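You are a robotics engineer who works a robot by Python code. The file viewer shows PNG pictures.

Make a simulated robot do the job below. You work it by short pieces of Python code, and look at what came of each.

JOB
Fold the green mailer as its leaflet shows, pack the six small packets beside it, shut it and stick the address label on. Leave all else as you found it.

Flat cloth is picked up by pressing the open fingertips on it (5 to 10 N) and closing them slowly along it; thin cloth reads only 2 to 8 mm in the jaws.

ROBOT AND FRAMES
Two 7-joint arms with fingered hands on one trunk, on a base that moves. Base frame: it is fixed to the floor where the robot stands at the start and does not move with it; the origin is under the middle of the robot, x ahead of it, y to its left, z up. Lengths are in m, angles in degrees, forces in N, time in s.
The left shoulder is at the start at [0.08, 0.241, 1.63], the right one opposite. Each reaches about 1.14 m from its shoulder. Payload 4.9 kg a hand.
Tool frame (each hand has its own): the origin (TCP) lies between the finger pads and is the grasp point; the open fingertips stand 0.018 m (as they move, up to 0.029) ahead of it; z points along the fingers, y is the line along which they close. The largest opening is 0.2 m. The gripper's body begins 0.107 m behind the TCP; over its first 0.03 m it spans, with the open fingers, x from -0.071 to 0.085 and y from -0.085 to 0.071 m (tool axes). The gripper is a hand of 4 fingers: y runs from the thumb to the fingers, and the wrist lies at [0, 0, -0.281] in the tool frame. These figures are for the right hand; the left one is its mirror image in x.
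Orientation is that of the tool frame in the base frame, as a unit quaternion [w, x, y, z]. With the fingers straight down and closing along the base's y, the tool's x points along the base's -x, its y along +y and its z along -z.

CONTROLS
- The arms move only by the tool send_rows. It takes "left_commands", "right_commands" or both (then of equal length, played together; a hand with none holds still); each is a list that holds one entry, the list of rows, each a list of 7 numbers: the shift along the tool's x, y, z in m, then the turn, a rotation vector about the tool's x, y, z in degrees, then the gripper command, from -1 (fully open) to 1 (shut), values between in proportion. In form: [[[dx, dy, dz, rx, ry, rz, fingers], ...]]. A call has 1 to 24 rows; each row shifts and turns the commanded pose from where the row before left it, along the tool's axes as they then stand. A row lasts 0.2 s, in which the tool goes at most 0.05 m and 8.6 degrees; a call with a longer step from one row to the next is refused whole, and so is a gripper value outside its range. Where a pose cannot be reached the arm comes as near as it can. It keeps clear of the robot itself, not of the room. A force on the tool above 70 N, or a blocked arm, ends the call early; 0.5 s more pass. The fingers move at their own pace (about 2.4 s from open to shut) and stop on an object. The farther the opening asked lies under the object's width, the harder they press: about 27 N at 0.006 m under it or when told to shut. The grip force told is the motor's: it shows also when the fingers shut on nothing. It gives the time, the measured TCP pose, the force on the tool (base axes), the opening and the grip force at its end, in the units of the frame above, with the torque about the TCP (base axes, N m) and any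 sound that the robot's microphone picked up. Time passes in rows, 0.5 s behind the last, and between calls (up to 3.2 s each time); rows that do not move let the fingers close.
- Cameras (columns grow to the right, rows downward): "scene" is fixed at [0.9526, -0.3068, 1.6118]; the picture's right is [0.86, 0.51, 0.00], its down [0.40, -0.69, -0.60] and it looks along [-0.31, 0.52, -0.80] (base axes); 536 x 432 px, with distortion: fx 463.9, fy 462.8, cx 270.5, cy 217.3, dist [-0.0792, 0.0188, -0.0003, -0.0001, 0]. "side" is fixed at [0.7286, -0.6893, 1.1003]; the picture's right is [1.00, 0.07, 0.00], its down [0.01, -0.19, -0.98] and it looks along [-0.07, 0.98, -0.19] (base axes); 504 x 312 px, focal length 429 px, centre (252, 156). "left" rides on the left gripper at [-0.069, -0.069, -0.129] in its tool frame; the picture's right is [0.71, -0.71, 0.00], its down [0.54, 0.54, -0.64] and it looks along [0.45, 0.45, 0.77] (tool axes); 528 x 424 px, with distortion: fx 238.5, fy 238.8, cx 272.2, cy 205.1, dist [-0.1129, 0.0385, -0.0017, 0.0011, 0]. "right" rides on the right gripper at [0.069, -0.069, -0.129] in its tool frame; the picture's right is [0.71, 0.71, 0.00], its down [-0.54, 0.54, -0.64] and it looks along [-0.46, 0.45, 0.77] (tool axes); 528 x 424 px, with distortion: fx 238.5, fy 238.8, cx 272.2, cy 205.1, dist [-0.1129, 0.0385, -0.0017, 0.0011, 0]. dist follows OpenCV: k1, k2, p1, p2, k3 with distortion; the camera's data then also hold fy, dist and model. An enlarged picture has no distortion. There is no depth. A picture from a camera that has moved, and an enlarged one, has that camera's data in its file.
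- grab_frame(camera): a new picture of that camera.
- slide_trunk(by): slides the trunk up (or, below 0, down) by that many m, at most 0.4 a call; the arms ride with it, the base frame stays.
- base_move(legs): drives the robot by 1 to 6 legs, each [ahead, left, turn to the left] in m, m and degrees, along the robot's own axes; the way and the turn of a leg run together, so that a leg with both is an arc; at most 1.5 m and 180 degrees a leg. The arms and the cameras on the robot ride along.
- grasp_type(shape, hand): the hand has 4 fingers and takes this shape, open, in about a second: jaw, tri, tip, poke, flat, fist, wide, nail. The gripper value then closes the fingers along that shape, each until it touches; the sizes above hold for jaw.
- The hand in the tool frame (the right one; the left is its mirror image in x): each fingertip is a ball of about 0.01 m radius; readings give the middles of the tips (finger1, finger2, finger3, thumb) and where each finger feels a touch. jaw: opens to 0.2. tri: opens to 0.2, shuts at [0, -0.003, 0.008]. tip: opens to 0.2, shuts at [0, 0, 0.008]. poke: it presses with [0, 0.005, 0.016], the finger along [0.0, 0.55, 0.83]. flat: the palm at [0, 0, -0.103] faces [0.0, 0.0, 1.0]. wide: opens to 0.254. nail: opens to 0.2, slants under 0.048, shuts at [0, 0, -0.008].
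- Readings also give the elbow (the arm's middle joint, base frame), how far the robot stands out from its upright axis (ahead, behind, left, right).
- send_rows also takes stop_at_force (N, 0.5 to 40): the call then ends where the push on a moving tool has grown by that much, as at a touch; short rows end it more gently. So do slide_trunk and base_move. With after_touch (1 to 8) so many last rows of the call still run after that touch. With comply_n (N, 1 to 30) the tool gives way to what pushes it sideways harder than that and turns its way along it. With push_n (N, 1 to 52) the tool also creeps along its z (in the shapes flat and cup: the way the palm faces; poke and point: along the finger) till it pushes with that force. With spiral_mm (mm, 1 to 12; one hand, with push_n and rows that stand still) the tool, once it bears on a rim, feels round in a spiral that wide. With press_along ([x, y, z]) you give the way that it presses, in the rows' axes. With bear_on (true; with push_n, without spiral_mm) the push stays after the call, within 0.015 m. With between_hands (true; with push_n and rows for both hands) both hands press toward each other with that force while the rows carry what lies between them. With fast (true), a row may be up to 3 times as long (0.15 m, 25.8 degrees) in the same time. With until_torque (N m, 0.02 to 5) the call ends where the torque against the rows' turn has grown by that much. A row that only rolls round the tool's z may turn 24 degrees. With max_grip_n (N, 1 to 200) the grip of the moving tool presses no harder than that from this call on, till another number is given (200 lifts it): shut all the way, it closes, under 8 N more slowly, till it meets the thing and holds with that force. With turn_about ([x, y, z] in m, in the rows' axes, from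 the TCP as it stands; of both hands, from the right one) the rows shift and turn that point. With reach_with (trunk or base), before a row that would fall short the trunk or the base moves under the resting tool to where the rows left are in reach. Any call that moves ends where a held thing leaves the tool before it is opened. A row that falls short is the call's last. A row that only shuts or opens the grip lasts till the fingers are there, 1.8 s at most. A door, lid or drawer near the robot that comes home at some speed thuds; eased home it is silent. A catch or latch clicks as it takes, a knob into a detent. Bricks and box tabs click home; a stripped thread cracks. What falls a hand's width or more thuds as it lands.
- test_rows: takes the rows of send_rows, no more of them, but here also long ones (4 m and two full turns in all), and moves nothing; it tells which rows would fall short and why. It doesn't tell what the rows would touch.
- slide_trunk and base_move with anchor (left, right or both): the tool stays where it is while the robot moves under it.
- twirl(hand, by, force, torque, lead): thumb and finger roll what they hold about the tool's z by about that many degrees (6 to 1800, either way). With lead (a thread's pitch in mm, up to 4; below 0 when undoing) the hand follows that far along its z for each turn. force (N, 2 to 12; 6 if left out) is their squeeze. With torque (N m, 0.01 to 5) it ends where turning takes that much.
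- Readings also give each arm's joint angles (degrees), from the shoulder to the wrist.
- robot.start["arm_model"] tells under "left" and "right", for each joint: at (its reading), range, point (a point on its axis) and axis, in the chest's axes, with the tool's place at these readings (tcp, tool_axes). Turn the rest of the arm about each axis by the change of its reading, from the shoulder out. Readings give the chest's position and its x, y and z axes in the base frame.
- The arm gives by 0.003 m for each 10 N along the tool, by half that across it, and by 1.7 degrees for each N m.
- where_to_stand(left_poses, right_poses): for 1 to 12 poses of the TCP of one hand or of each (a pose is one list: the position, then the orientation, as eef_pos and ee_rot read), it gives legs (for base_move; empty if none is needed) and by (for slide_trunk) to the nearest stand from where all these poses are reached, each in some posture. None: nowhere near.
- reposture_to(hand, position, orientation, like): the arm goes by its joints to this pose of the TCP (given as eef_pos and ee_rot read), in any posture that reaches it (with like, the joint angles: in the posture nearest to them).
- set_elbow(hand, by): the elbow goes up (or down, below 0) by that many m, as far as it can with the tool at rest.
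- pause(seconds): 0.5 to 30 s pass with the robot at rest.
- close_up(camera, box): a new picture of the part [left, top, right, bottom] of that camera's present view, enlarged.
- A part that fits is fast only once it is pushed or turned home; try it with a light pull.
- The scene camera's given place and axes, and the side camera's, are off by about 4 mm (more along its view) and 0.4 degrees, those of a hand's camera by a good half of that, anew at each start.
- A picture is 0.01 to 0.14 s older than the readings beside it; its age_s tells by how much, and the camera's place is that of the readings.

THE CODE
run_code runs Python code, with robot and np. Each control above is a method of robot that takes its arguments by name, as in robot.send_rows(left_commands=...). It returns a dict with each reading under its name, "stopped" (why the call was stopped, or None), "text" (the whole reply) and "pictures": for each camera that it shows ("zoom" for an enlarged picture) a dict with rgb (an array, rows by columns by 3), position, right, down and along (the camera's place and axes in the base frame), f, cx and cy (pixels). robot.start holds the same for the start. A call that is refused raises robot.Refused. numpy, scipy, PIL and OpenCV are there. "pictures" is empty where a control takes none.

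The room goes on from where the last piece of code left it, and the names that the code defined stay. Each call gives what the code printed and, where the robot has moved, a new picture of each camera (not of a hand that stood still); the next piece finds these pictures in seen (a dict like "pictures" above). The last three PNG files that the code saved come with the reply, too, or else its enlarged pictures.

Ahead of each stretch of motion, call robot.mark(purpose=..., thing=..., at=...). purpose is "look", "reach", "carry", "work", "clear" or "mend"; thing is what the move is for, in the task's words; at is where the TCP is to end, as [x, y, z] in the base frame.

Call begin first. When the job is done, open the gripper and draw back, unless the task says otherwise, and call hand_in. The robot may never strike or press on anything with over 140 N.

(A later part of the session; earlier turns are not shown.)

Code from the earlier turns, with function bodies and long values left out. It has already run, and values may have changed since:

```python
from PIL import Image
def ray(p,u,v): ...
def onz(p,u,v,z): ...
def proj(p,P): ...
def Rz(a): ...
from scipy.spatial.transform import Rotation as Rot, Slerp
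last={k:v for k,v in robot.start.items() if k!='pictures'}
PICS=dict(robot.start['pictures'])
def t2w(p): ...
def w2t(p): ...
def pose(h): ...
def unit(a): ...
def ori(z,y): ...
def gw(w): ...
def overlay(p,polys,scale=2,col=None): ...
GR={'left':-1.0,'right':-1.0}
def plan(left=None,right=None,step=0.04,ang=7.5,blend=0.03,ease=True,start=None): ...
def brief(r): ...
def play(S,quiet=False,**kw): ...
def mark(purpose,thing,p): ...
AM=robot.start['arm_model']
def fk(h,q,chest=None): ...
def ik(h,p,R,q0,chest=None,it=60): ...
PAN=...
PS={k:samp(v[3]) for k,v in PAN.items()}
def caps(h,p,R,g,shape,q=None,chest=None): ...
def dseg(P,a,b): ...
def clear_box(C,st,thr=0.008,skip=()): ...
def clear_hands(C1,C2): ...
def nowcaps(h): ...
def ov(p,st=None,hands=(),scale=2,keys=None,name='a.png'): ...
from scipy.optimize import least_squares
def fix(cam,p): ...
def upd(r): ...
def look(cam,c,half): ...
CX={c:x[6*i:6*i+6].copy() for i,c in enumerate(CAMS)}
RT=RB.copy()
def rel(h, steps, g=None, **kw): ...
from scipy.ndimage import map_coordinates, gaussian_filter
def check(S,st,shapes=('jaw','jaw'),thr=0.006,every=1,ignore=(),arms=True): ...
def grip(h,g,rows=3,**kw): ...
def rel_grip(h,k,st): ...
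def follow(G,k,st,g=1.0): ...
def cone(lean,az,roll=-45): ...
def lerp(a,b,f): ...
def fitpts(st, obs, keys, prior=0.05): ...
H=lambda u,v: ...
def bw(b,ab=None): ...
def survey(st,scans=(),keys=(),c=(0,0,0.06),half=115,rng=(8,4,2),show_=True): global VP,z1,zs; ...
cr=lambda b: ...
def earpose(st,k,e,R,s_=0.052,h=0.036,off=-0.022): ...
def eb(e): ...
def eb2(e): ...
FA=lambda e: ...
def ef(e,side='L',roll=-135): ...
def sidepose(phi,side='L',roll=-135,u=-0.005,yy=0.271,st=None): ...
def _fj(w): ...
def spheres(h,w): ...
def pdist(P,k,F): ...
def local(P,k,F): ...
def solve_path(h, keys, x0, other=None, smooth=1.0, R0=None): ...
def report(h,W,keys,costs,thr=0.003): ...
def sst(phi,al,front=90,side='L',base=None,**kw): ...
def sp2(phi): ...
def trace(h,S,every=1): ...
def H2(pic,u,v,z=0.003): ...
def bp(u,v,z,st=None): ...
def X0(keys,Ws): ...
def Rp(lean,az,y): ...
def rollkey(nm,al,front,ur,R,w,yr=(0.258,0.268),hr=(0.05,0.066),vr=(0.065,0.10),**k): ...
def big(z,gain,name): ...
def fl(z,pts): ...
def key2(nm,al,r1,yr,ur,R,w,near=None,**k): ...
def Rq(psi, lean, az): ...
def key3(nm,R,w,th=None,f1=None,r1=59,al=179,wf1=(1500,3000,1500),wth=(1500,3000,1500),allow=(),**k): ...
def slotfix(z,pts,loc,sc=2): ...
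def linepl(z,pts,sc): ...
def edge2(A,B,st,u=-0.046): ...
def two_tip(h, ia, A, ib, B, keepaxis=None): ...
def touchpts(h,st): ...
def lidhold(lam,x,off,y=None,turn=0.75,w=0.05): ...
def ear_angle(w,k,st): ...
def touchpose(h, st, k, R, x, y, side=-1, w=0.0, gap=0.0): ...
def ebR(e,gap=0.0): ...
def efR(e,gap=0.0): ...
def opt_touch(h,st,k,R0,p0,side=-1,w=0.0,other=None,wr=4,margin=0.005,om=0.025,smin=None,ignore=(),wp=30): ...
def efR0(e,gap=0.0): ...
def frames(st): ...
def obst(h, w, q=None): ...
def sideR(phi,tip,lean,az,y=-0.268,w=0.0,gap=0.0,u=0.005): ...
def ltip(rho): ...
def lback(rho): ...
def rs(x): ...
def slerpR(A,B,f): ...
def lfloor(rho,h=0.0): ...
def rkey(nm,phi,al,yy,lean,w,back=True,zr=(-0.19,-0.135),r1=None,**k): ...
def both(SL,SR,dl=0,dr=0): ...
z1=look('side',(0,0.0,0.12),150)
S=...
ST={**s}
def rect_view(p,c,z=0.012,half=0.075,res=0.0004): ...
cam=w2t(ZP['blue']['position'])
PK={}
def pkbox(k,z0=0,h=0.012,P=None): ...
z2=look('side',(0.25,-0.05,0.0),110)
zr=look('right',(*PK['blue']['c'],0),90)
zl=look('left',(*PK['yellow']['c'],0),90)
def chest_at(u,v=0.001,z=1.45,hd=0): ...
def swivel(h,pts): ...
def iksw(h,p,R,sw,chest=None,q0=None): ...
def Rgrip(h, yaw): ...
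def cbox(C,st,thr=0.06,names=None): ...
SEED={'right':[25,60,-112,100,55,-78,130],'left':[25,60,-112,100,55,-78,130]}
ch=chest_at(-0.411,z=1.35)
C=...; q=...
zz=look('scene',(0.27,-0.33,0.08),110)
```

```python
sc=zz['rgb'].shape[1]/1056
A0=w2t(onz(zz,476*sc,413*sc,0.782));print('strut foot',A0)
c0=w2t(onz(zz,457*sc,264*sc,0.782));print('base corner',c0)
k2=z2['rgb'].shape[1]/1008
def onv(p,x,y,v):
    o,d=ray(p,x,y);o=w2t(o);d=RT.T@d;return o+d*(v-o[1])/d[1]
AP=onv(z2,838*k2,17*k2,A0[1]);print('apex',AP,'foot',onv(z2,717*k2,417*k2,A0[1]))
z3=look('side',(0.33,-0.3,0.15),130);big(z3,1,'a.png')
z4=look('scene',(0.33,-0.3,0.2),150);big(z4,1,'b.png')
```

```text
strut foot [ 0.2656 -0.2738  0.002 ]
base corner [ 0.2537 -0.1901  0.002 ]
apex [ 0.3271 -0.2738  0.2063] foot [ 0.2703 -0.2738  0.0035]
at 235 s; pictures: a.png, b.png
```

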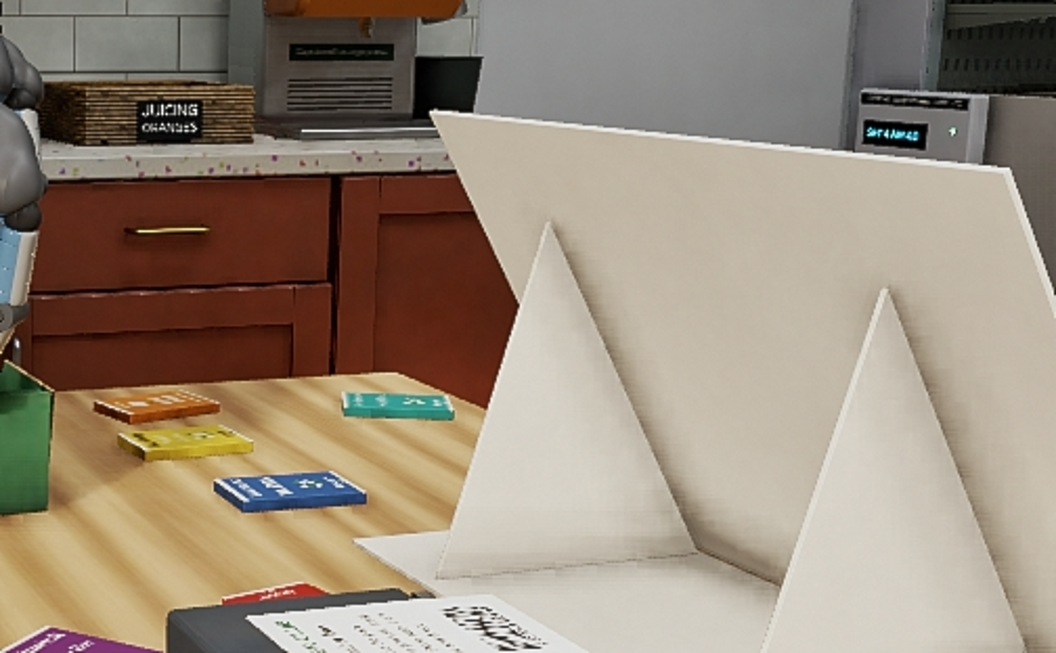

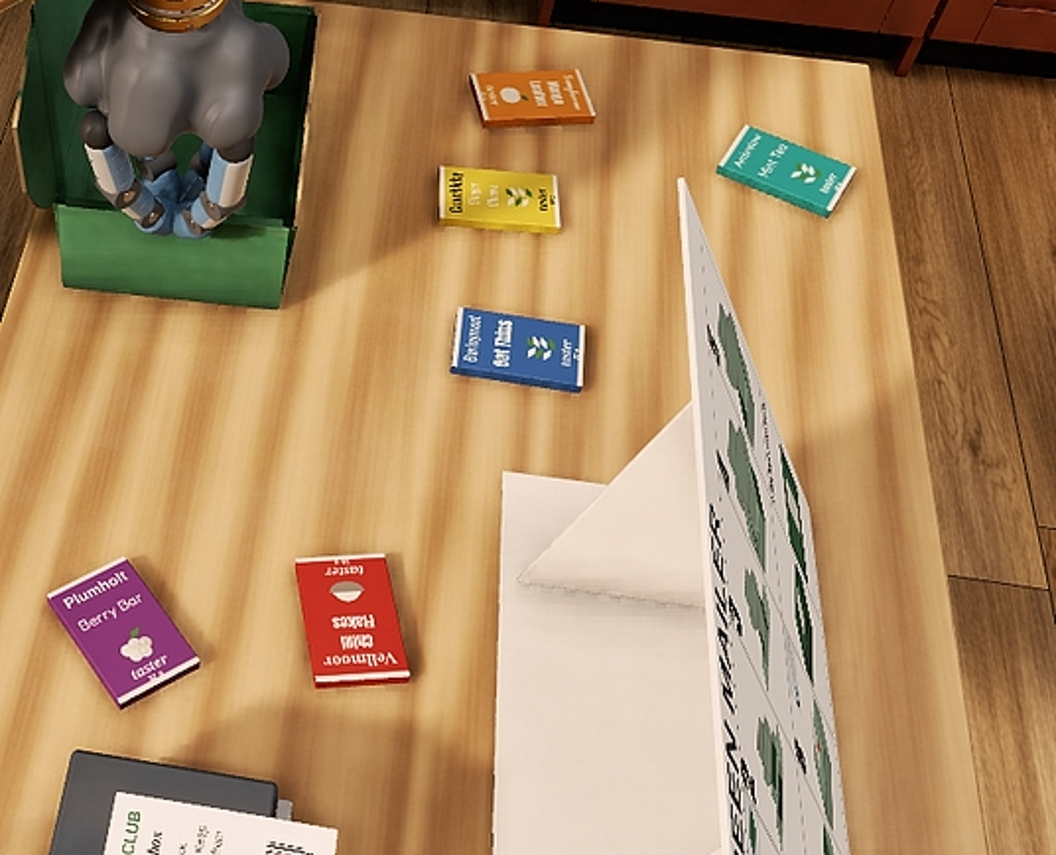

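```python
def segpts(a,b,n=25): return np.linspace(np.array(a,float),np.array(b,float),n)
LEAF=np.concatenate([segpts((0.266,v,0),(0.327,v,0.206)) for v in(-0.274,-0.526)]+[segpts((0.305,-0.19,0.264),(0.305,-0.61,0.264),60),segpts((0.305,-0.19,0.264),(0.41,-0.19,0),40),segpts((0.305,-0.61,0.264),(0.41,-0.61,0),40),segpts((0.254,-0.19,0.002),(0.254,-0.61,0.002),60),segpts((0.254,-0.19,0.002),(0.41,-0.19,0.002))])
def env(C,thr=0.03):
    o={}
    d=min((dseg(LEAF,a,b).min()-r,n) for n,a,b,r in C)
    if d[0]<thr:o['leaf']=(round(d[0]*1000),d[1])
    lo,hi=np.array((0.015,-0.595,0)),np.array((0.168,-0.465,0.078))
    d=min((np.linalg.norm(np.maximum(0,np.maximum(lo-P,P-hi)))-r,n) for n,a,b,r in C for P in np.linspace(a,b,6))
    if d[0]<thr:o['disp']=(round(d[0]*1000),d[1])
    return o
def chk(S,st,thr=0.012,ethr=0.025,hthr=25,show_q=False):
    n=len(next(iter(S.values())));q={h:last[h+'_joint angles'] for h in('left','right')};sw={h:swivel(h,fk(h,q[h])[2]) for h in q}
    for i in range(n):
        s_=st(i/(n-1)) if callable(st) else st;C={};msg=[]
        for h in('left','right'):
            if h in S:
                q[h],e=ik(h,S[h][i][0],S[h][i][1],q[h],None,100)
                if e>0.003:msg.append((h,'ik',round(e,3)))
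                C[h]=caps(h,*S[h][i],'jaw',q[h]);cb=cbox(C[h],s_,thr)
                if cb:
                    ks=sorted(cb,key=cb.get)[:4];msg.append((h,{k:cb[k] for k in ks}))
                ev=env(C[h],ethr)
                if ev:msg.append((h,ev))
                if show_q or i==n-1:msg.append((h,'q',q[h].round().astype(int).tolist(),'sw',round(swivel(h,fk(h,q[h])[2]))))
            else:C[h]=nowcaps(h)
        ch=clear_hands(C['left'],C['right'])
        if ch[0]<hthr:msg.append(ch)
        if msg:print(i,*msg)
def state(*hs):
    for h in hs or('left','right'):
        q=last[h+'_joint angles'];print(h,pose(h)[0].round(4),'w',last[h+'_gripper_width'],'F',last[h+'_force'],'gf',last[h+'_grasp_force'],'q',q,'sw',round(swivel(h,fk(h,q)[2])),last.get(h+'_touch',''))
WO=0.106
pR,RR=pose('right');pL,RL=pose('left')
HB=(np.array([*PK['blue']['c'],0.16])-[0.08,0,0],Rgrip('right',PK['blue']['yaw']),gw(WO))
HO=(np.array([*PK['orange']['c'],0.16])-[0.08,0,0],Rgrip('left',PK['orange']['yaw']),gw(WO))
SR=plan(right=[(pR+[0.002,0,0.02],RR,0.9),(pR+[0.035,-0.01,0.045],RR,gw(WO))],start={'right':(pR-[0,0,0.009],RR,1.0)},blend=0.01)
SL=plan(left=[HO])
S=both(SL,SR);chk(S,ST)
q0=np.array(last['right_joint angles'])
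for w in SR['right']:q0,e=ik('right',w[0],w[1],q0)
qg,e,s_=iksw('right',HB[0],HB[1],80,None,SEED['right']);print(q0.round(),qg.round(),e,s_)
CL=caps('left',*HO,'jaw',ik('left',HO[0],HO[1],last['left_joint angles'])[0])
for t in np.linspace(0,1,7):
    q=q0+t*(qg-q0);p,R,_,_=fk('right',q);C=caps('right',p,R,gw(WO),'jaw',q);print(p.round(3),cbox(C,ST,0.02),env(C),clear_hands(CL,C))
print([k for k in last if 'touch' in k])
```

```text
0 ('right', {'f1d:rR': -6, 'f1t:rR': -6, 'thd:rR': -6, 'tht:rR': -6})
7 ('left', 'q', [44, 65, -95, 95, 64, -87, 112], 'sw', 75) ('right', 'q', [46, 21, -71, 114, 30, -114, 82], 'sw', 22)
[  46.   21.  -71.  114.   30. -114.   82.] [ 32.  68. -98.  92.  68. -84. 109.] 5.154795237237302e-13 80.00000000000001
[ 0.051 -0.089  0.147] {} {} (117, 'thp/f1p')
[ 0.072 -0.074  0.146] {} {} (96, 'thp/f1p')
[ 0.09  -0.064  0.144] {} {} (84, 'thp/f1p')
[ 0.107 -0.06   0.142] {} {} (82, 'thp/f1p')
[ 0.126 -0.063  0.143] {} {} (68, 'cam/cam')
[ 0.15  -0.071  0.148] {} {} (48, 'cam/cam')
[ 0.179 -0.083  0.16 ] {} {} (35, 'cam/cam')
['right_touch', 'left_touch']
at 235 s; pictures: none, as the robot has not moved
```

```python
mark('reach','blue and orange packets',[*PK['blue']['c'],0.018])
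r=play(S)
if not r.get('stopped'):
    r=upd(robot.reposture_to(hand='right',position=[float(x) for x in t2w(HB[0])],orientation=[float(x) for x in np.roll(Rot.from_matrix(RT@HB[1]).as_quat(),1)],like=[float(x) for x in qg]));brief(r)
state()
if not r.get('stopped') and np.linalg.norm(pose('right')[0]-HB[0])<0.01:
    r=upd(robot.base_move(legs=[[0.08,0,0]]));brief(r)
    state();print(w2t(last['chest position']),last['robot x, y, heading'])
```

```text
t 236.7 stopped: None | left joints allow a turn about the tool's z of: [290.0, -80.0] | right joints allow a turn about the tool's z of: [90.0, -300.0]
t 240.4 stopped: None | 
left [0.179  0.1824 0.1596] w 0.1057 F [0.0, 0.2, 0.4] gf 0.1 q [44.9, 64.7, -95.4, 97.4, 64.0, -88.0, 113.5] sw 74 [None, None, None, [0.005, -0.0525, 0.013]]
right [ 0.1774 -0.0837  0.1606] w 0.1057 F [-0.3, -0.2, 0.1] gf 0.1 q [33.3, 66.0, -95.1, 93.8, 65.7, -86.8, 108.6] sw 76 [[0.0085, 0.0011, -0.0007], [-0.0028, 0.0078, 0.0023], [-0.0092, 0.0, 0.0032], [-0.0049, -0.0143, 0.0002]]
t 242.1 stopped: None | 
left [0.2613 0.1809 0.1593] w 0.1057 F [0.6, -0.3, 0.0] gf 0.0 q [44.8, 64.7, -95.4, 97.2, 64.0, -87.9, 113.5] sw 74 [None, None, None, [0.005, -0.0525, 0.013]]
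right [ 0.2596 -0.0831  0.1596] w 0.1057 F [-0.3, -0.3, -0.3] gf 0.0 q [33.3, 66.0, -95.1, 93.7, 65.7, -86.8, 108.5] sw 76 [[0.0085, 0.0011, -0.0007], [-0.0028, 0.0078, 0.0023], [-0.0092, 0.0, 0.0032], [-0.0049, -0.0143, 0.0002]]
[-0.4042 -0.0007  0.6684] [0.1634, 0.3115, 19.4]
at 242 s; pictures: scene, right, left, side
```

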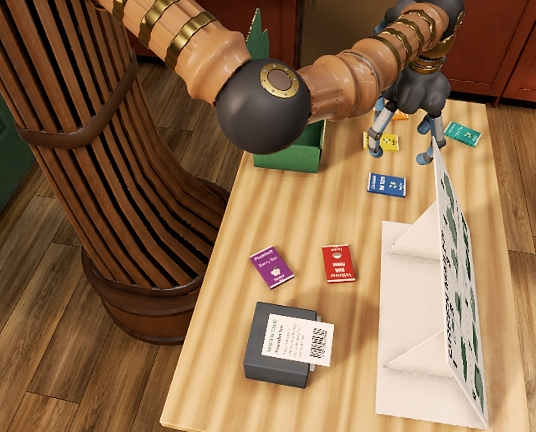

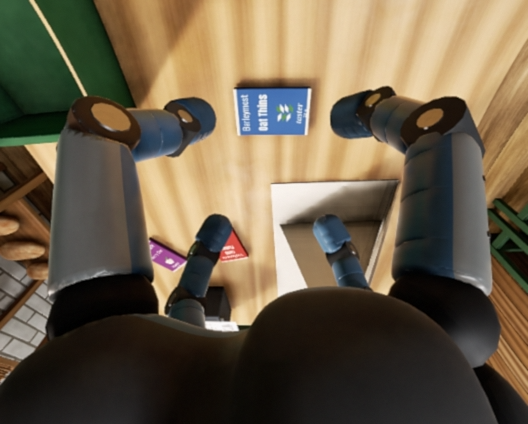

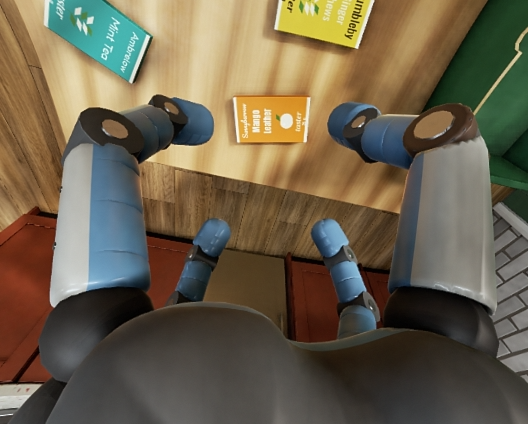

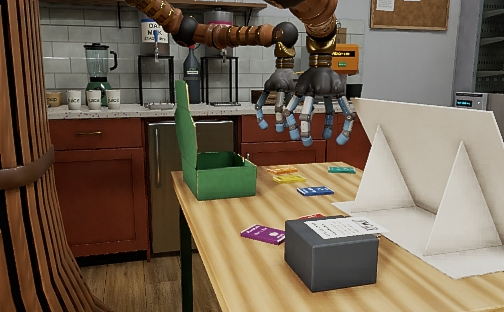

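```python
s=survey(ST,keys=('x','y','yaw','back','front','lid','dL','dR','tuck'),c=(0.0,0.04,0.12),half=120,show_=False);ST={**s}
ov(z1,ST,name='c.png')
r=upd(robot.slide_trunk(by=-0.10));brief(r);state();print(w2t(last['chest position']))
zr=look('right',(*PK['blue']['c'],0),110)
Image.fromarray(overlay(zr,pkbox('blue',h=0.008),2,col=(255,40,40))).save('a.png')
zl=look('left',(*PK['orange']['c'],0),110)
Image.fromarray(overlay(zl,pkbox('orange',h=0.008),2,col=(255,40,40))).save('b.png')
```

```text
{'x': 11.1, 'y': 41.7, 'yaw': 2.6, 'back': 87.0, 'front': 86.9, 'lid': -0.8, 'dL': 0.7, 'dR': -2.7, 'tuck': -0.8} n 856 med 0.73
t 243.9 stopped: None | 
left [0.2604 0.1839 0.0626] w 0.1057 F [0.0, 0.3, 0.3] gf 0.0 q [44.8, 64.7, -95.3, 97.3, 64.0, -88.0, 113.5] sw 74 [None, None, None, [0.005, -0.0525, 0.013]]
right [ 0.2594 -0.0836  0.0601] w 0.1057 F [0.6, 0.5, 0.9] gf 0.1 q [33.2, 65.8, -95.0, 93.6, 65.5, -86.9, 108.5] sw 76 [[0.0085, 0.0011, -0.0007], [-0.0028, 0.0078, 0.0023], [-0.0092, 0.0, 0.0032], [-0.0049, -0.0143, 0.0002]]
[-0.4068 -0.001   0.5694]
at 244 s; pictures: scene, right, left, side, c.png, a.png, b.png
```

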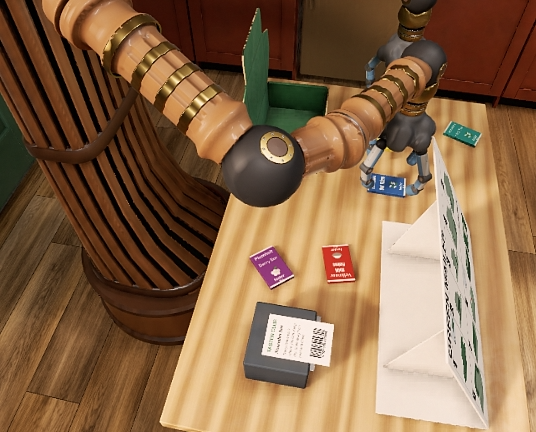

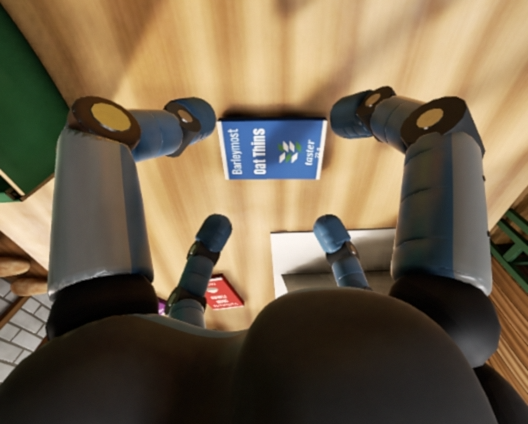

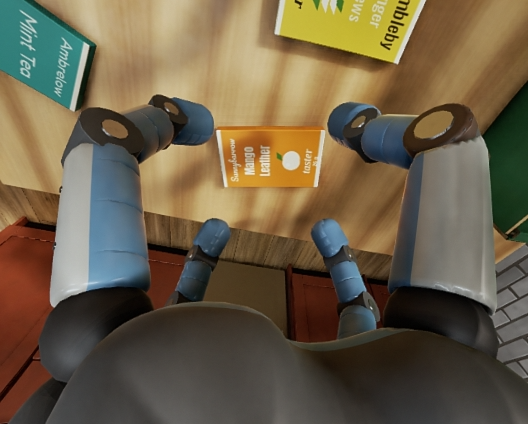

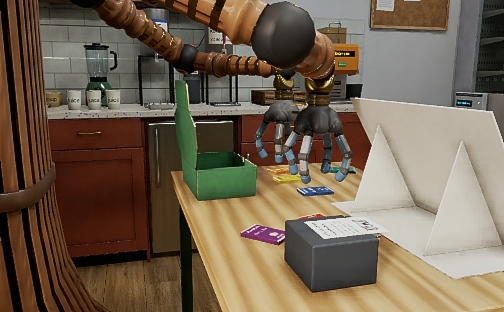

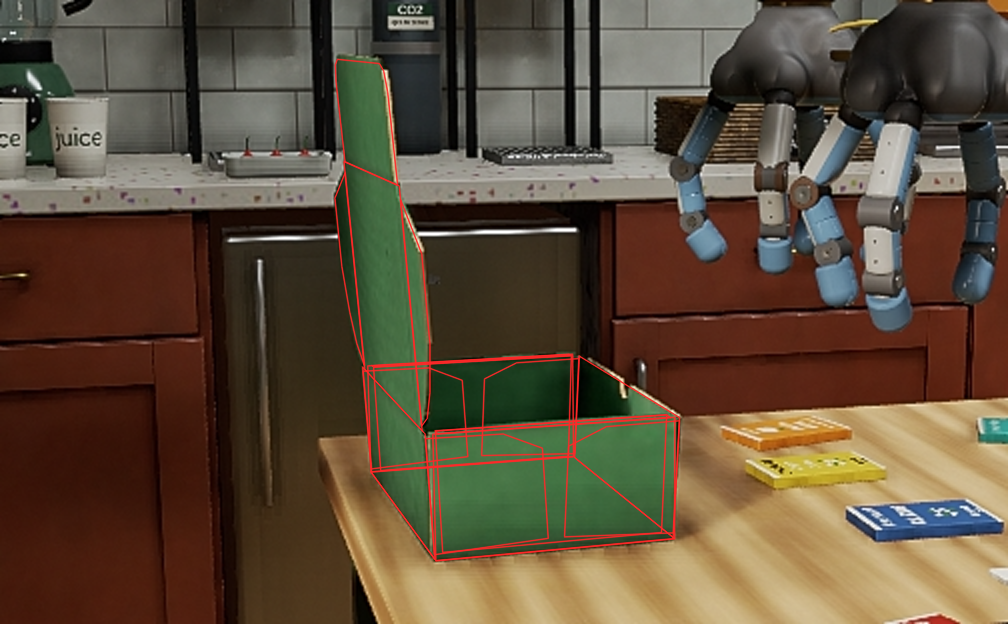

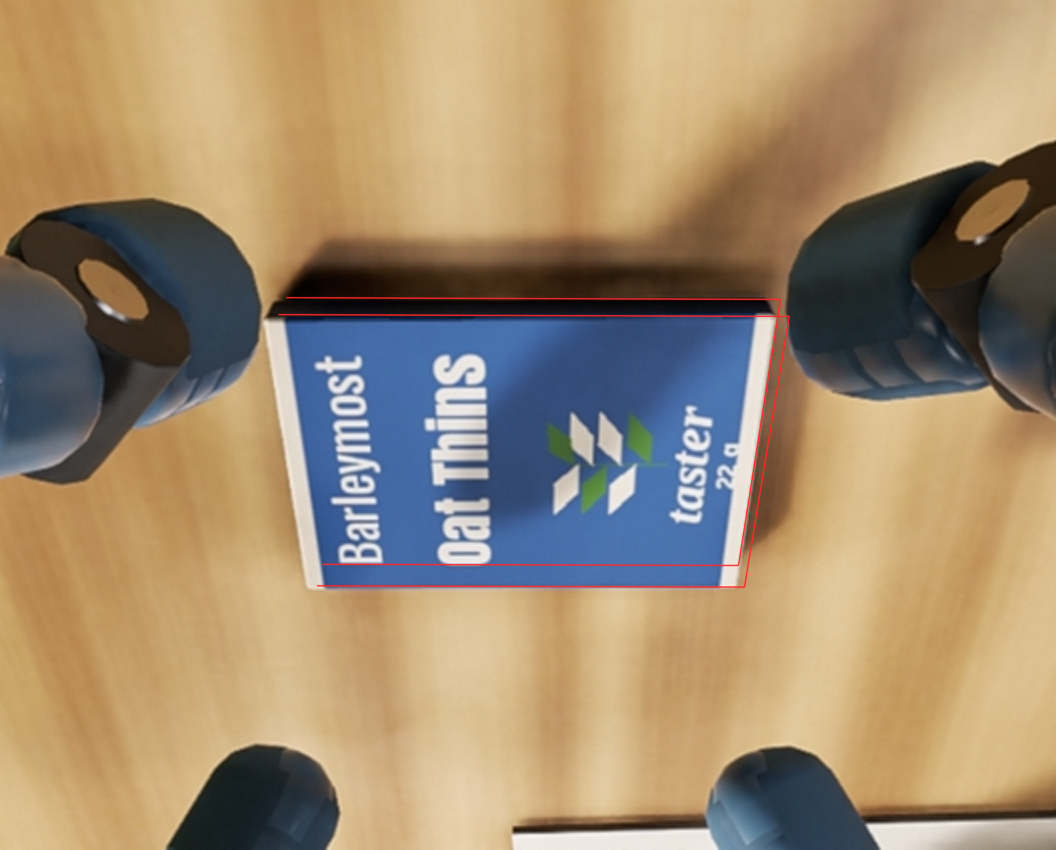

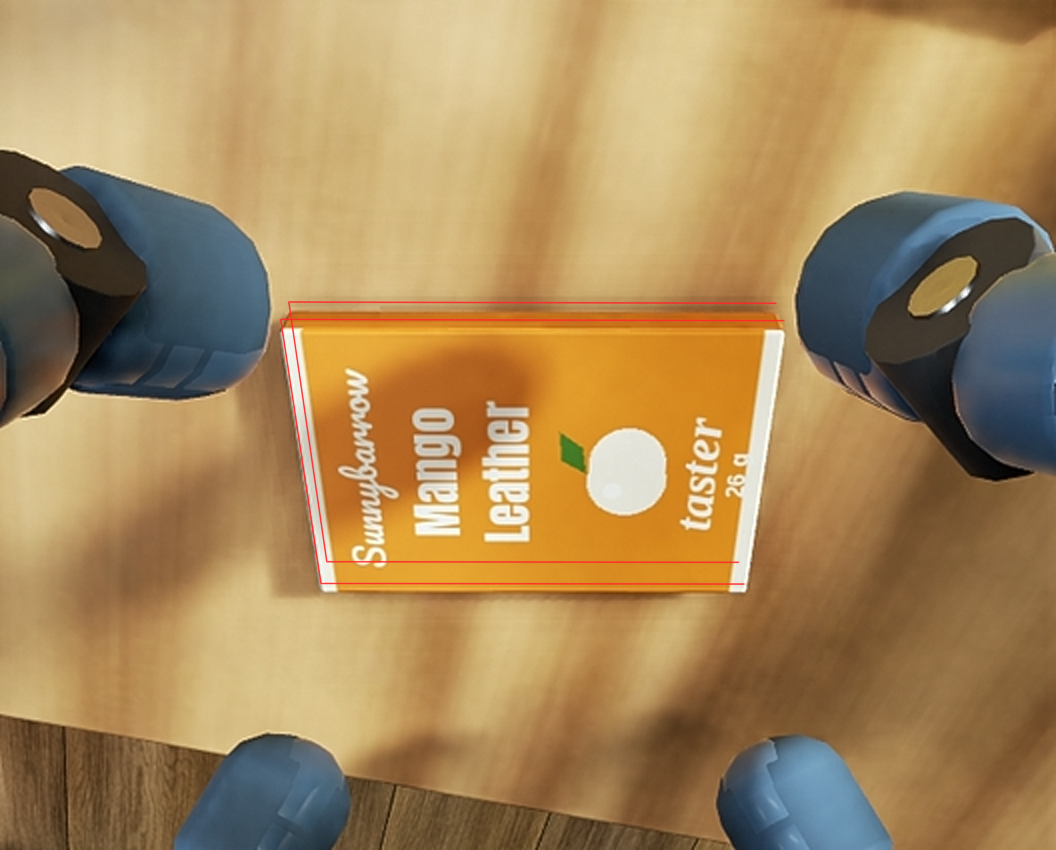

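```python
def upd(r):
    if 'right_eef_pos' in r:
        for h in('left','right'):last[h+'_touch']=None
    for k,v in r.items():
        if k=='pictures': PICS.update({c:fix(c,p) for c,p in v.items() if c in CX})
        else: last[k]=v
    return r
PK['blue']['c']+=[-0.002,0];PK['orange']['c']+=[-0.0005,0.0016]
def at_pk(h,k,z,w=WO): return (np.array([*PK[k]['c'],z]),Rgrip(h,PK[k]['yaw']),gw(w))
S=plan(right=[at_pk('right','blue',0.0215)],left=[at_pk('left','orange',0.0215)],step=0.016)
r=play(S);state()
def take(h,n=3,f=6,rows=4):
    p,R=pose(h);g=GR[h]
    r=upd(robot.send_rows(**{h+'_commands':[[[0,0,0,0,0,0,g]]*2+[[0,0,0,0,0,0,1]]*rows]},push_n=n,max_grip_n=f));GR[h]=1.0;brief(r);state(h);print(last[h+'_fingertips']);return r
r=take('right')
big(look('right',(*PK['blue']['c'],0),130),1,'a.png');big(look('side',(*PK['blue']['c'],0.02),45),1,'b.png')
```

```text
t 245.2 stopped: None | left_touch: [[-0.0621, -0.0008, 0.0202], -, [0.0629, -0.0001, 0.019], -] | left joints allow a turn about the tool's z of: [290.0, -90.0] | right joints allow a turn about the tool's z of: [100.0, -280.0]
left [0.2584 0.1848 0.0201] w 0.1058 F [0.3, -0.5, 2.6] gf 0.1 q [44.9, 61.9, -97.2, 94.3, 61.1, -85.4, 111.8] sw 74 [[-0.0621, -0.0008, 0.0202], None, [0.0629, -0.0001, 0.019], None]
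right [ 0.2564 -0.0823  0.0203] w 0.1057 F [0.5, -0.3, -0.4] gf 0.1 q [33.0, 63.6, -97.2, 91.2, 63.3, -84.0, 107.6] sw 76 None
t 247.8 stopped: None | left_mean force: [0.11, -0.23, 2.7] | left_touch: [[-0.0623, 0.0014, 0.0192], -, [0.0643, 0.0019, 0.0197], -] | right_mean force: [0.06, -0.26, 1.95] | right_touch: [[0.043, 0.0031, 0.0111], [0.0028, 0.0428, 0.0105], [-0.044, -0.0026, 0.011], [-0.0052, -0.0423, 0.0111]] | right joints allow a turn about the tool's z of: [100.0, -280.0]
right [ 0.2564 -0.0834  0.0201] w 0.0792 F [0.8, -0.2, 5.5] gf 4.7 q [32.9, 63.5, -97.2, 91.0, 63.2, -84.0, 107.5] sw 76 [[0.043, 0.0031, 0.0111], [0.0028, 0.0428, 0.0105], [-0.044, -0.0026, 0.011], [-0.0052, -0.0423, 0.0111]]
[[0.0477, -0.0025, 0.0068], [-0.0019, 0.0482, 0.0067], [-0.0496, 0.0018, 0.0071], [0.0005, -0.047, 0.0081]]
at 248 s; pictures: scene, right, left, side, a.png, b.png
```

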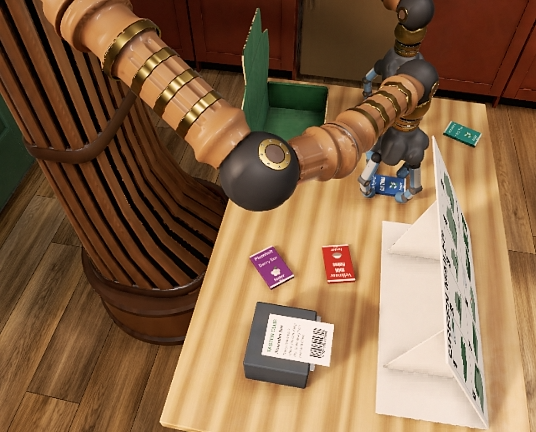

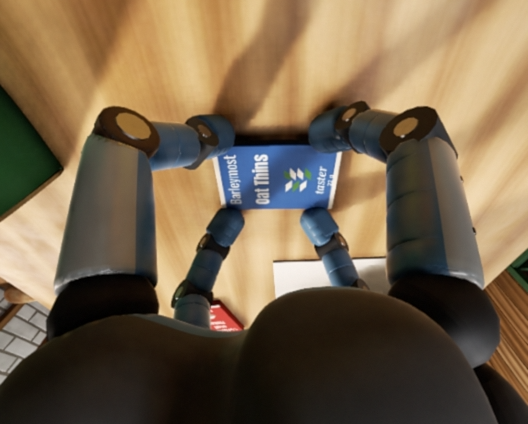

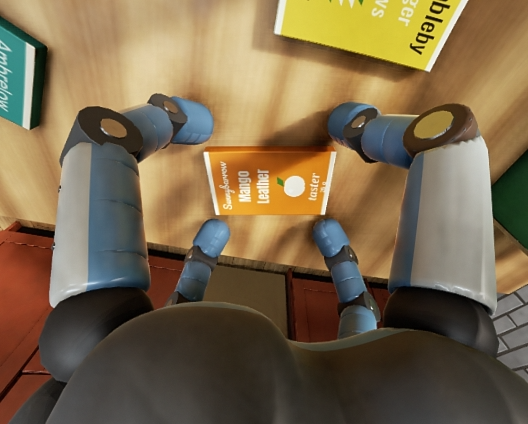

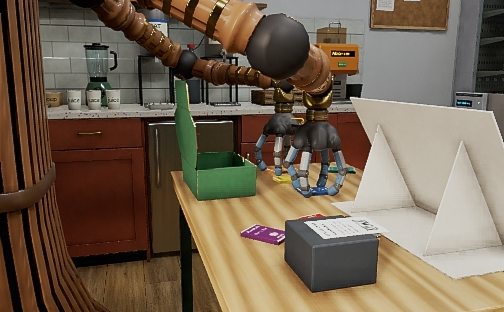

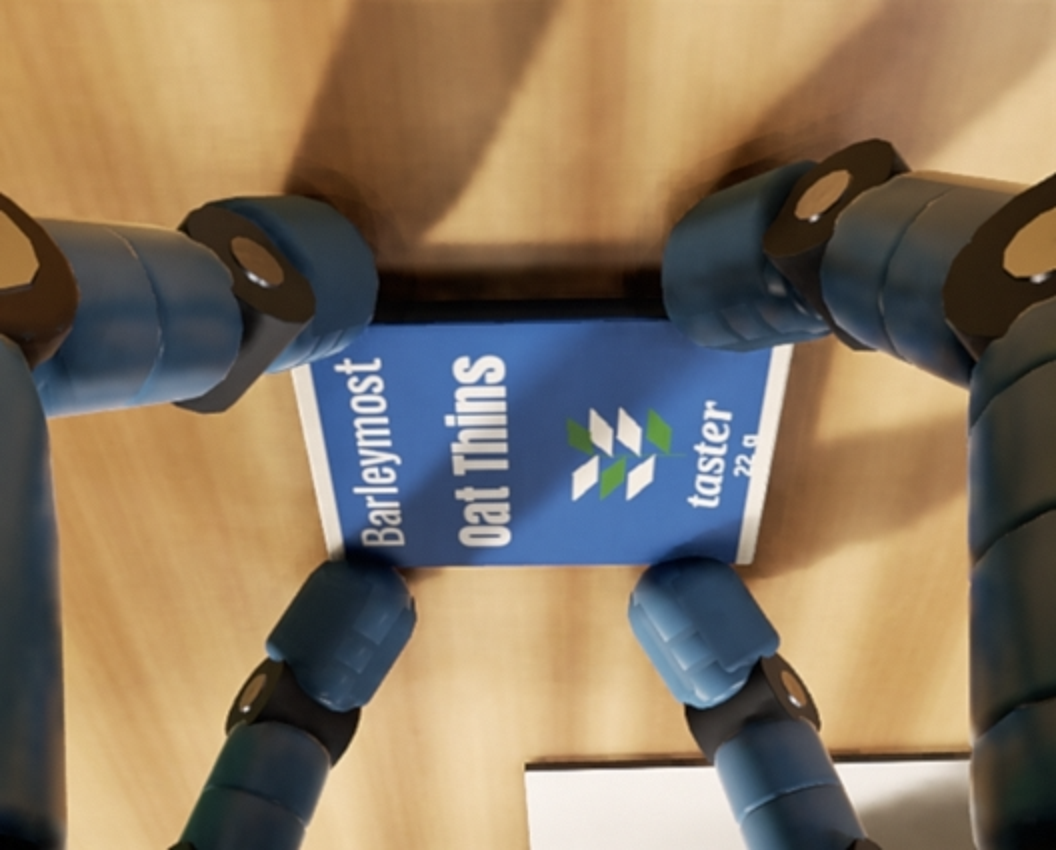

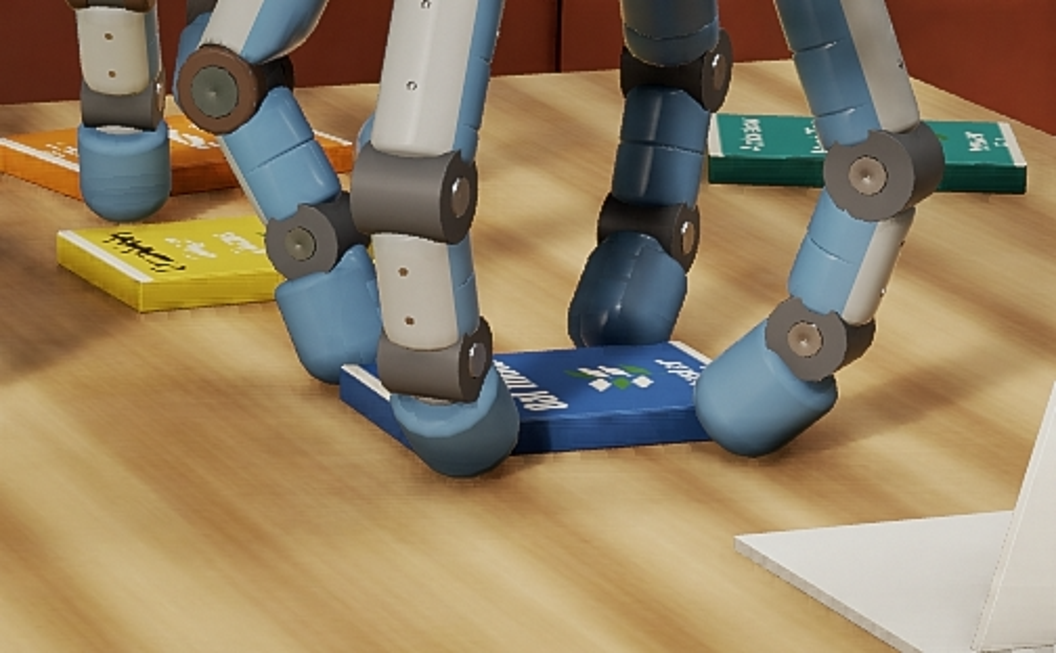

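```python
mark('carry','blue packet',bp(0,0,23))
r=rel('right',[(0,0,0.005),(0,0,0.008),(0,0,0.012)]);state('right');print(last['right_fingertips'])
big(look('right',(*PK['blue']['c'],0.025),130),1,'a.png');big(look('side',(*PK['blue']['c'],0.03),45),1,'b.png')
```

```text
t 248.8 stopped: None | left_touch: [[-0.0631, 0.0017, 0.0191], [-0.0006, 0.0636, 0.019], [0.0636, 0.0012, 0.0198], -] | right_touch: [[0.0427, 0.0028, 0.0187], [0.0023, 0.0417, 0.0181], [-0.0434, -0.0051, 0.018], [-0.0053, -0.0465, 0.0176]] | right joints allow a turn about the tool's z of: [100.0, -280.0]
right [ 0.2571 -0.084   0.043 ] w 0.0731 F [-0.1, -1.2, -0.6] gf 5.9 q [33.4, 64.5, -95.7, 93.0, 64.1, -86.0, 108.1] sw 75 [[0.0427, 0.0028, 0.0187], [0.0023, 0.0417, 0.0181], [-0.0434, -0.0051, 0.018], [-0.0053, -0.0465, 0.0176]]
[[0.0448, -0.0012, 0.0071], [-0.0022, 0.0437, 0.0066], [-0.0443, 0.0009, 0.007], [0.0, -0.0442, 0.0073]]
at 249 s; pictures: scene, right, side, a.png, b.png
```

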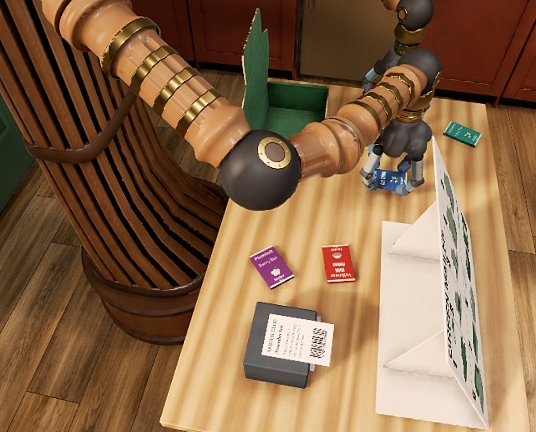

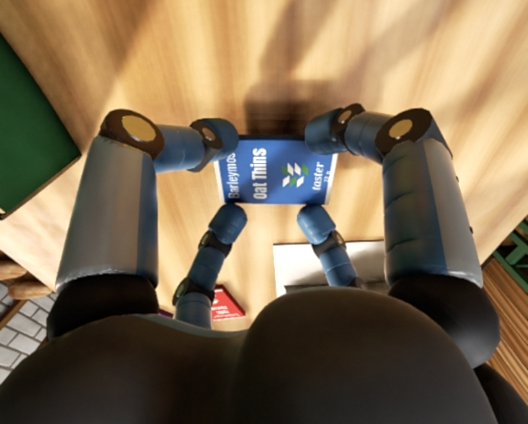

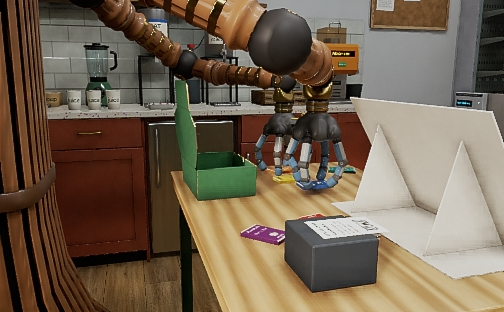

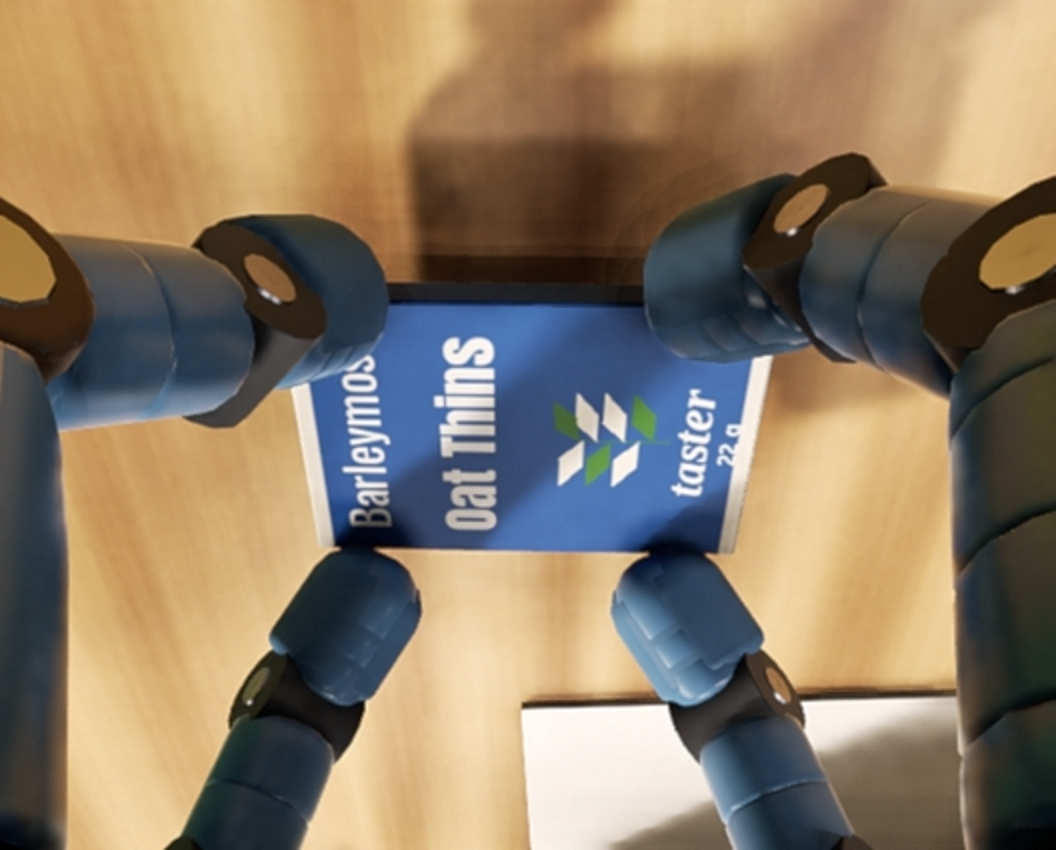

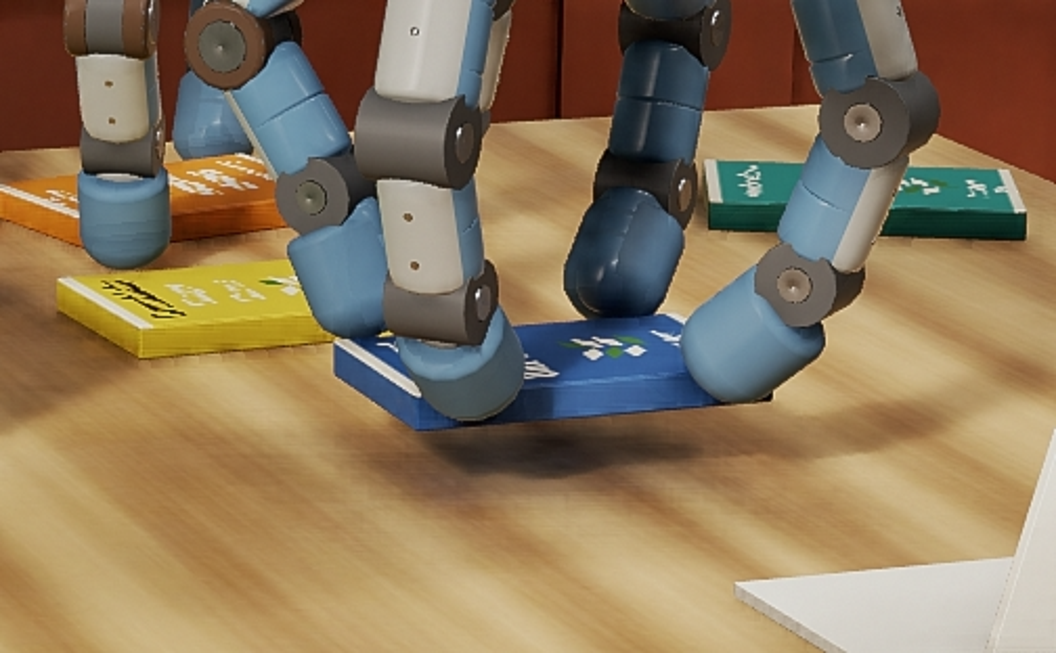

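```python
def pk_in_hand(h,k,z0=0.014,show=None,p=None):
    # fit the top face of a held packet in the tool frame from the hand camera
    pp,R=pose(h);p=p or look(h,pp+R[:,2]*0.015,130)
    R0=R@Rgrip(h,0).T
    f=gaussian_filter(p['rgb'].astype(np.float32),(0.8,0.8,0));G=np.sqrt(sum(g**2 for c in range(3) for g in np.gradient(f[...,c])))
    t=np.linspace(-1,1,21)
    def pts(x):
        Rr=R0@Rot.from_rotvec(np.radians([x[3],x[4],x[5]])).as_matrix();c=pp+R0@np.array([x[0],x[1],-x[2]])*0.001
        L,W=0.0436,0.0277
        E=np.concatenate([np.c_[t*L*0.45,0*t+W],np.c_[t*L*0.45,0*t-W],np.c_[0*t+L,t*W*0.6],np.c_[0*t-L,t*W*0.6]])
        return np.c_[E,np.zeros(len(E))]@Rr.T+c,np.array([[-L,-W,0],[L,-W,0],[L,W,0],[-L,W,0]])@Rr.T+c
    return p,pts
p,pts=pk_in_hand('right','blue')
big(p,1,'a.png')
sc=p['rgb'].shape[1]/1056;pp,R=pose('right')
# far edge ends and near edge, read from the last picture
obs=[((320,547),(-0.0436,-0.0277)),((733,553),(0.0436,-0.0277))]
R0=R@Rgrip('right',0).T
def rs(x):
    Rr=R0@Rot.from_rotvec(np.radians(x[3:6])).as_matrix();c=pp+R0@np.array([x[0],x[1],-x[2]])*0.001;P=lambda a,b:proj(p,t2w(c+Rr@[a,b,0]))/sc
    r=[]
    for uv,ab in obs:r+=list(P(*ab)-uv)
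    def ln(uv,a,b):
        A,B=P(*a),P(*b);d=(B-A)/np.linalg.norm(B-A);return (uv[0]-A[0])*d[1]-(uv[1]-A[1])*d[0]
    r+=[ln((390,303),(-0.04,0.0277),(0.04,0.0277)),ln((645,306),(-0.04,0.0277),(0.04,0.0277)),ln((291,388),(-0.0436,-0.02),(-0.0436,0.02)),ln((773,358),(0.0436,-0.02),(0.0436,0.02))]
    return np.r_[r,x[3:5]*0.1]
so=least_squares(rs,[0,0,15,0,0,0]);print(so.x.round(1),so.fun.round(1))
r=upd(robot.pause(seconds=0.5));brief(r);state('right');print(last['right_fingertips'])
big(look('side',(*PK['blue']['c'],0.03),35),1,'b.png')
```

```text
[-0.8 -1.  15.1 -0.4 -1.5 -0.1] [-0.3 -0.1  0.2 -0.   0.2 -0.   0.2 -0.1 -0.  -0.1]
t 249.3 stopped: None | left_mean force: [0.24, -0.49, 2.5] | left_touch: [[-0.0632, -0.0001, 0.0193], [-0.0003, 0.0631, 0.0191], [0.0628, 0.0006, 0.0195], -] | right_mean force: [-0.11, -0.03, 0.01] | right_touch: [[0.0426, 0.0023, 0.0175], [0.0031, 0.0421, 0.0179], [-0.0428, -0.0057, 0.0176], [-0.0063, -0.0463, 0.0183]]
right [ 0.2572 -0.084   0.0425] w 0.0732 F [0.0, 0.1, -1.2] gf 5.6 q [33.3, 64.5, -95.7, 92.9, 64.1, -86.0, 108.1] sw 75 [[0.0426, 0.0023, 0.0175], [0.0031, 0.0421, 0.0179], [-0.0428, -0.0057, 0.0176], [-0.0063, -0.0463, 0.0183]]
[[0.0448, -0.0012, 0.0071], [-0.0022, 0.0437, 0.0066], [-0.0443, 0.0009, 0.007], [0.0, -0.0442, 0.0073]]
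at 249 s; pictures: scene, side, a.png, b.png
```

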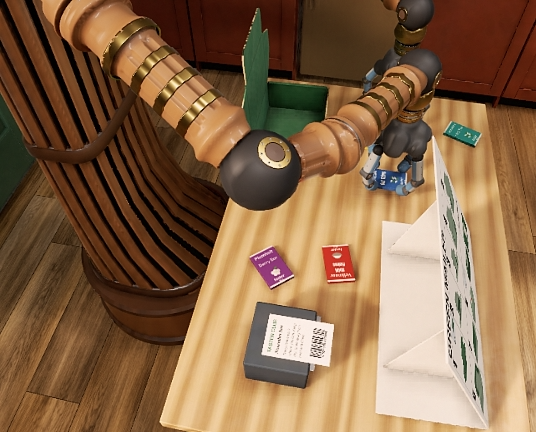

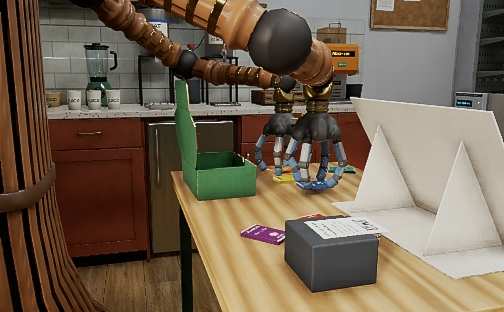

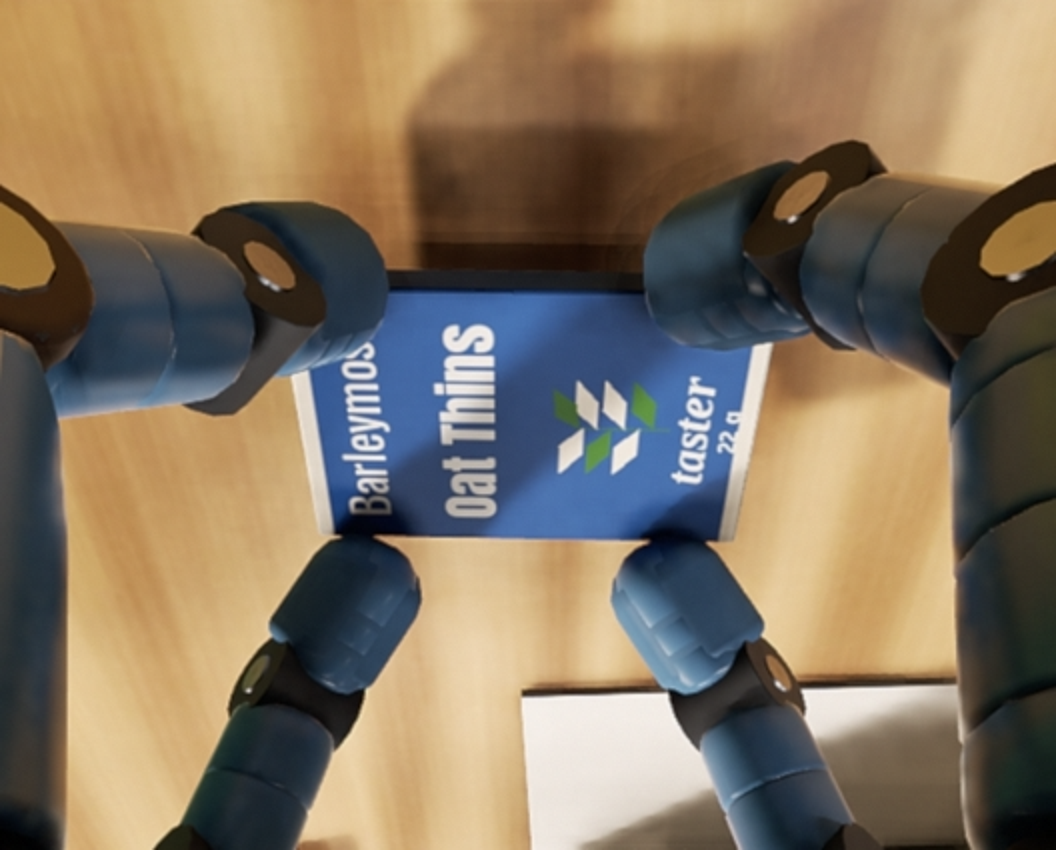

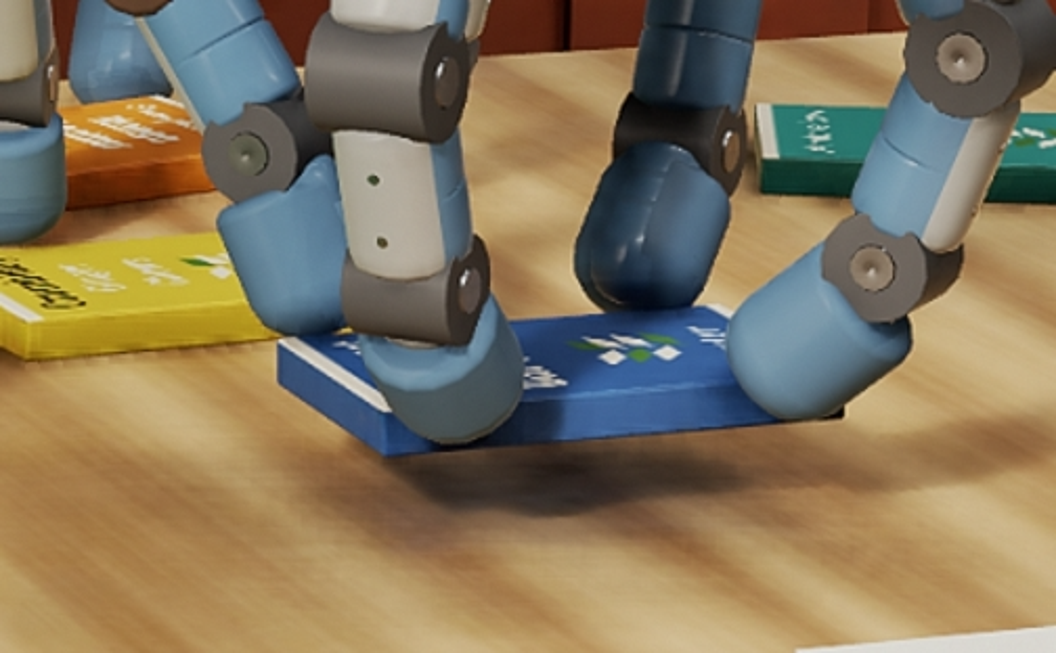

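```python
ZCAR=0.128
def slot(h,z,g=1.0,st=None):
    st=st or ST;p=bp(0,31*(1 if h=='left' else -1),0,st);return (np.array([p[0],p[1],z]),Rgrip(h,st['yaw']),g)
def carry_path(h,zend=0.112):
    p,R=pose(h);T=slot(h,ZCAR);d=T[0]-p;d[2]=0;e=unit(d)
    a=np.array([p[0],p[1],0])+e*0.035+[0,0,ZCAR-0.005]
    if h=='right' and p[1]<-0.25:a=np.array([p[0]-0.02,p[1]+0.035,ZCAR-0.015])
    W=[(p+[0,0,max(0.004,0.04-p[2])],R,1.0),(a,slerpR(R,T[1],0.15),1.0),(T[0]+[0.004,0,0.004],T[1],1.0),slot(h,zend)]
    return plan(**{h:W},step=0.033,ang=7,blend=0.02)
S=carry_path('right');chk(S,ST,thr=0.015)
for w in S['right']:print(w[0].round(3))
```

```text
11 ('right', 'q', [30, 62, -100, 126, 61, -99, 139], 'sw', 69)
[ 0.257 -0.084  0.042]
[ 0.252 -0.082  0.058]
[ 0.24  -0.077  0.087]
[ 0.226 -0.072  0.115]
[ 0.198 -0.061  0.124]
[ 0.168 -0.049  0.125]
[ 0.138 -0.037  0.127]
[ 0.108 -0.025  0.128]
[ 0.078 -0.014  0.129]
[ 0.049 -0.002  0.131]
[0.02  0.009 0.126]
[0.013 0.011 0.112]
at 249 s; pictures: none, as the robot has not moved
```

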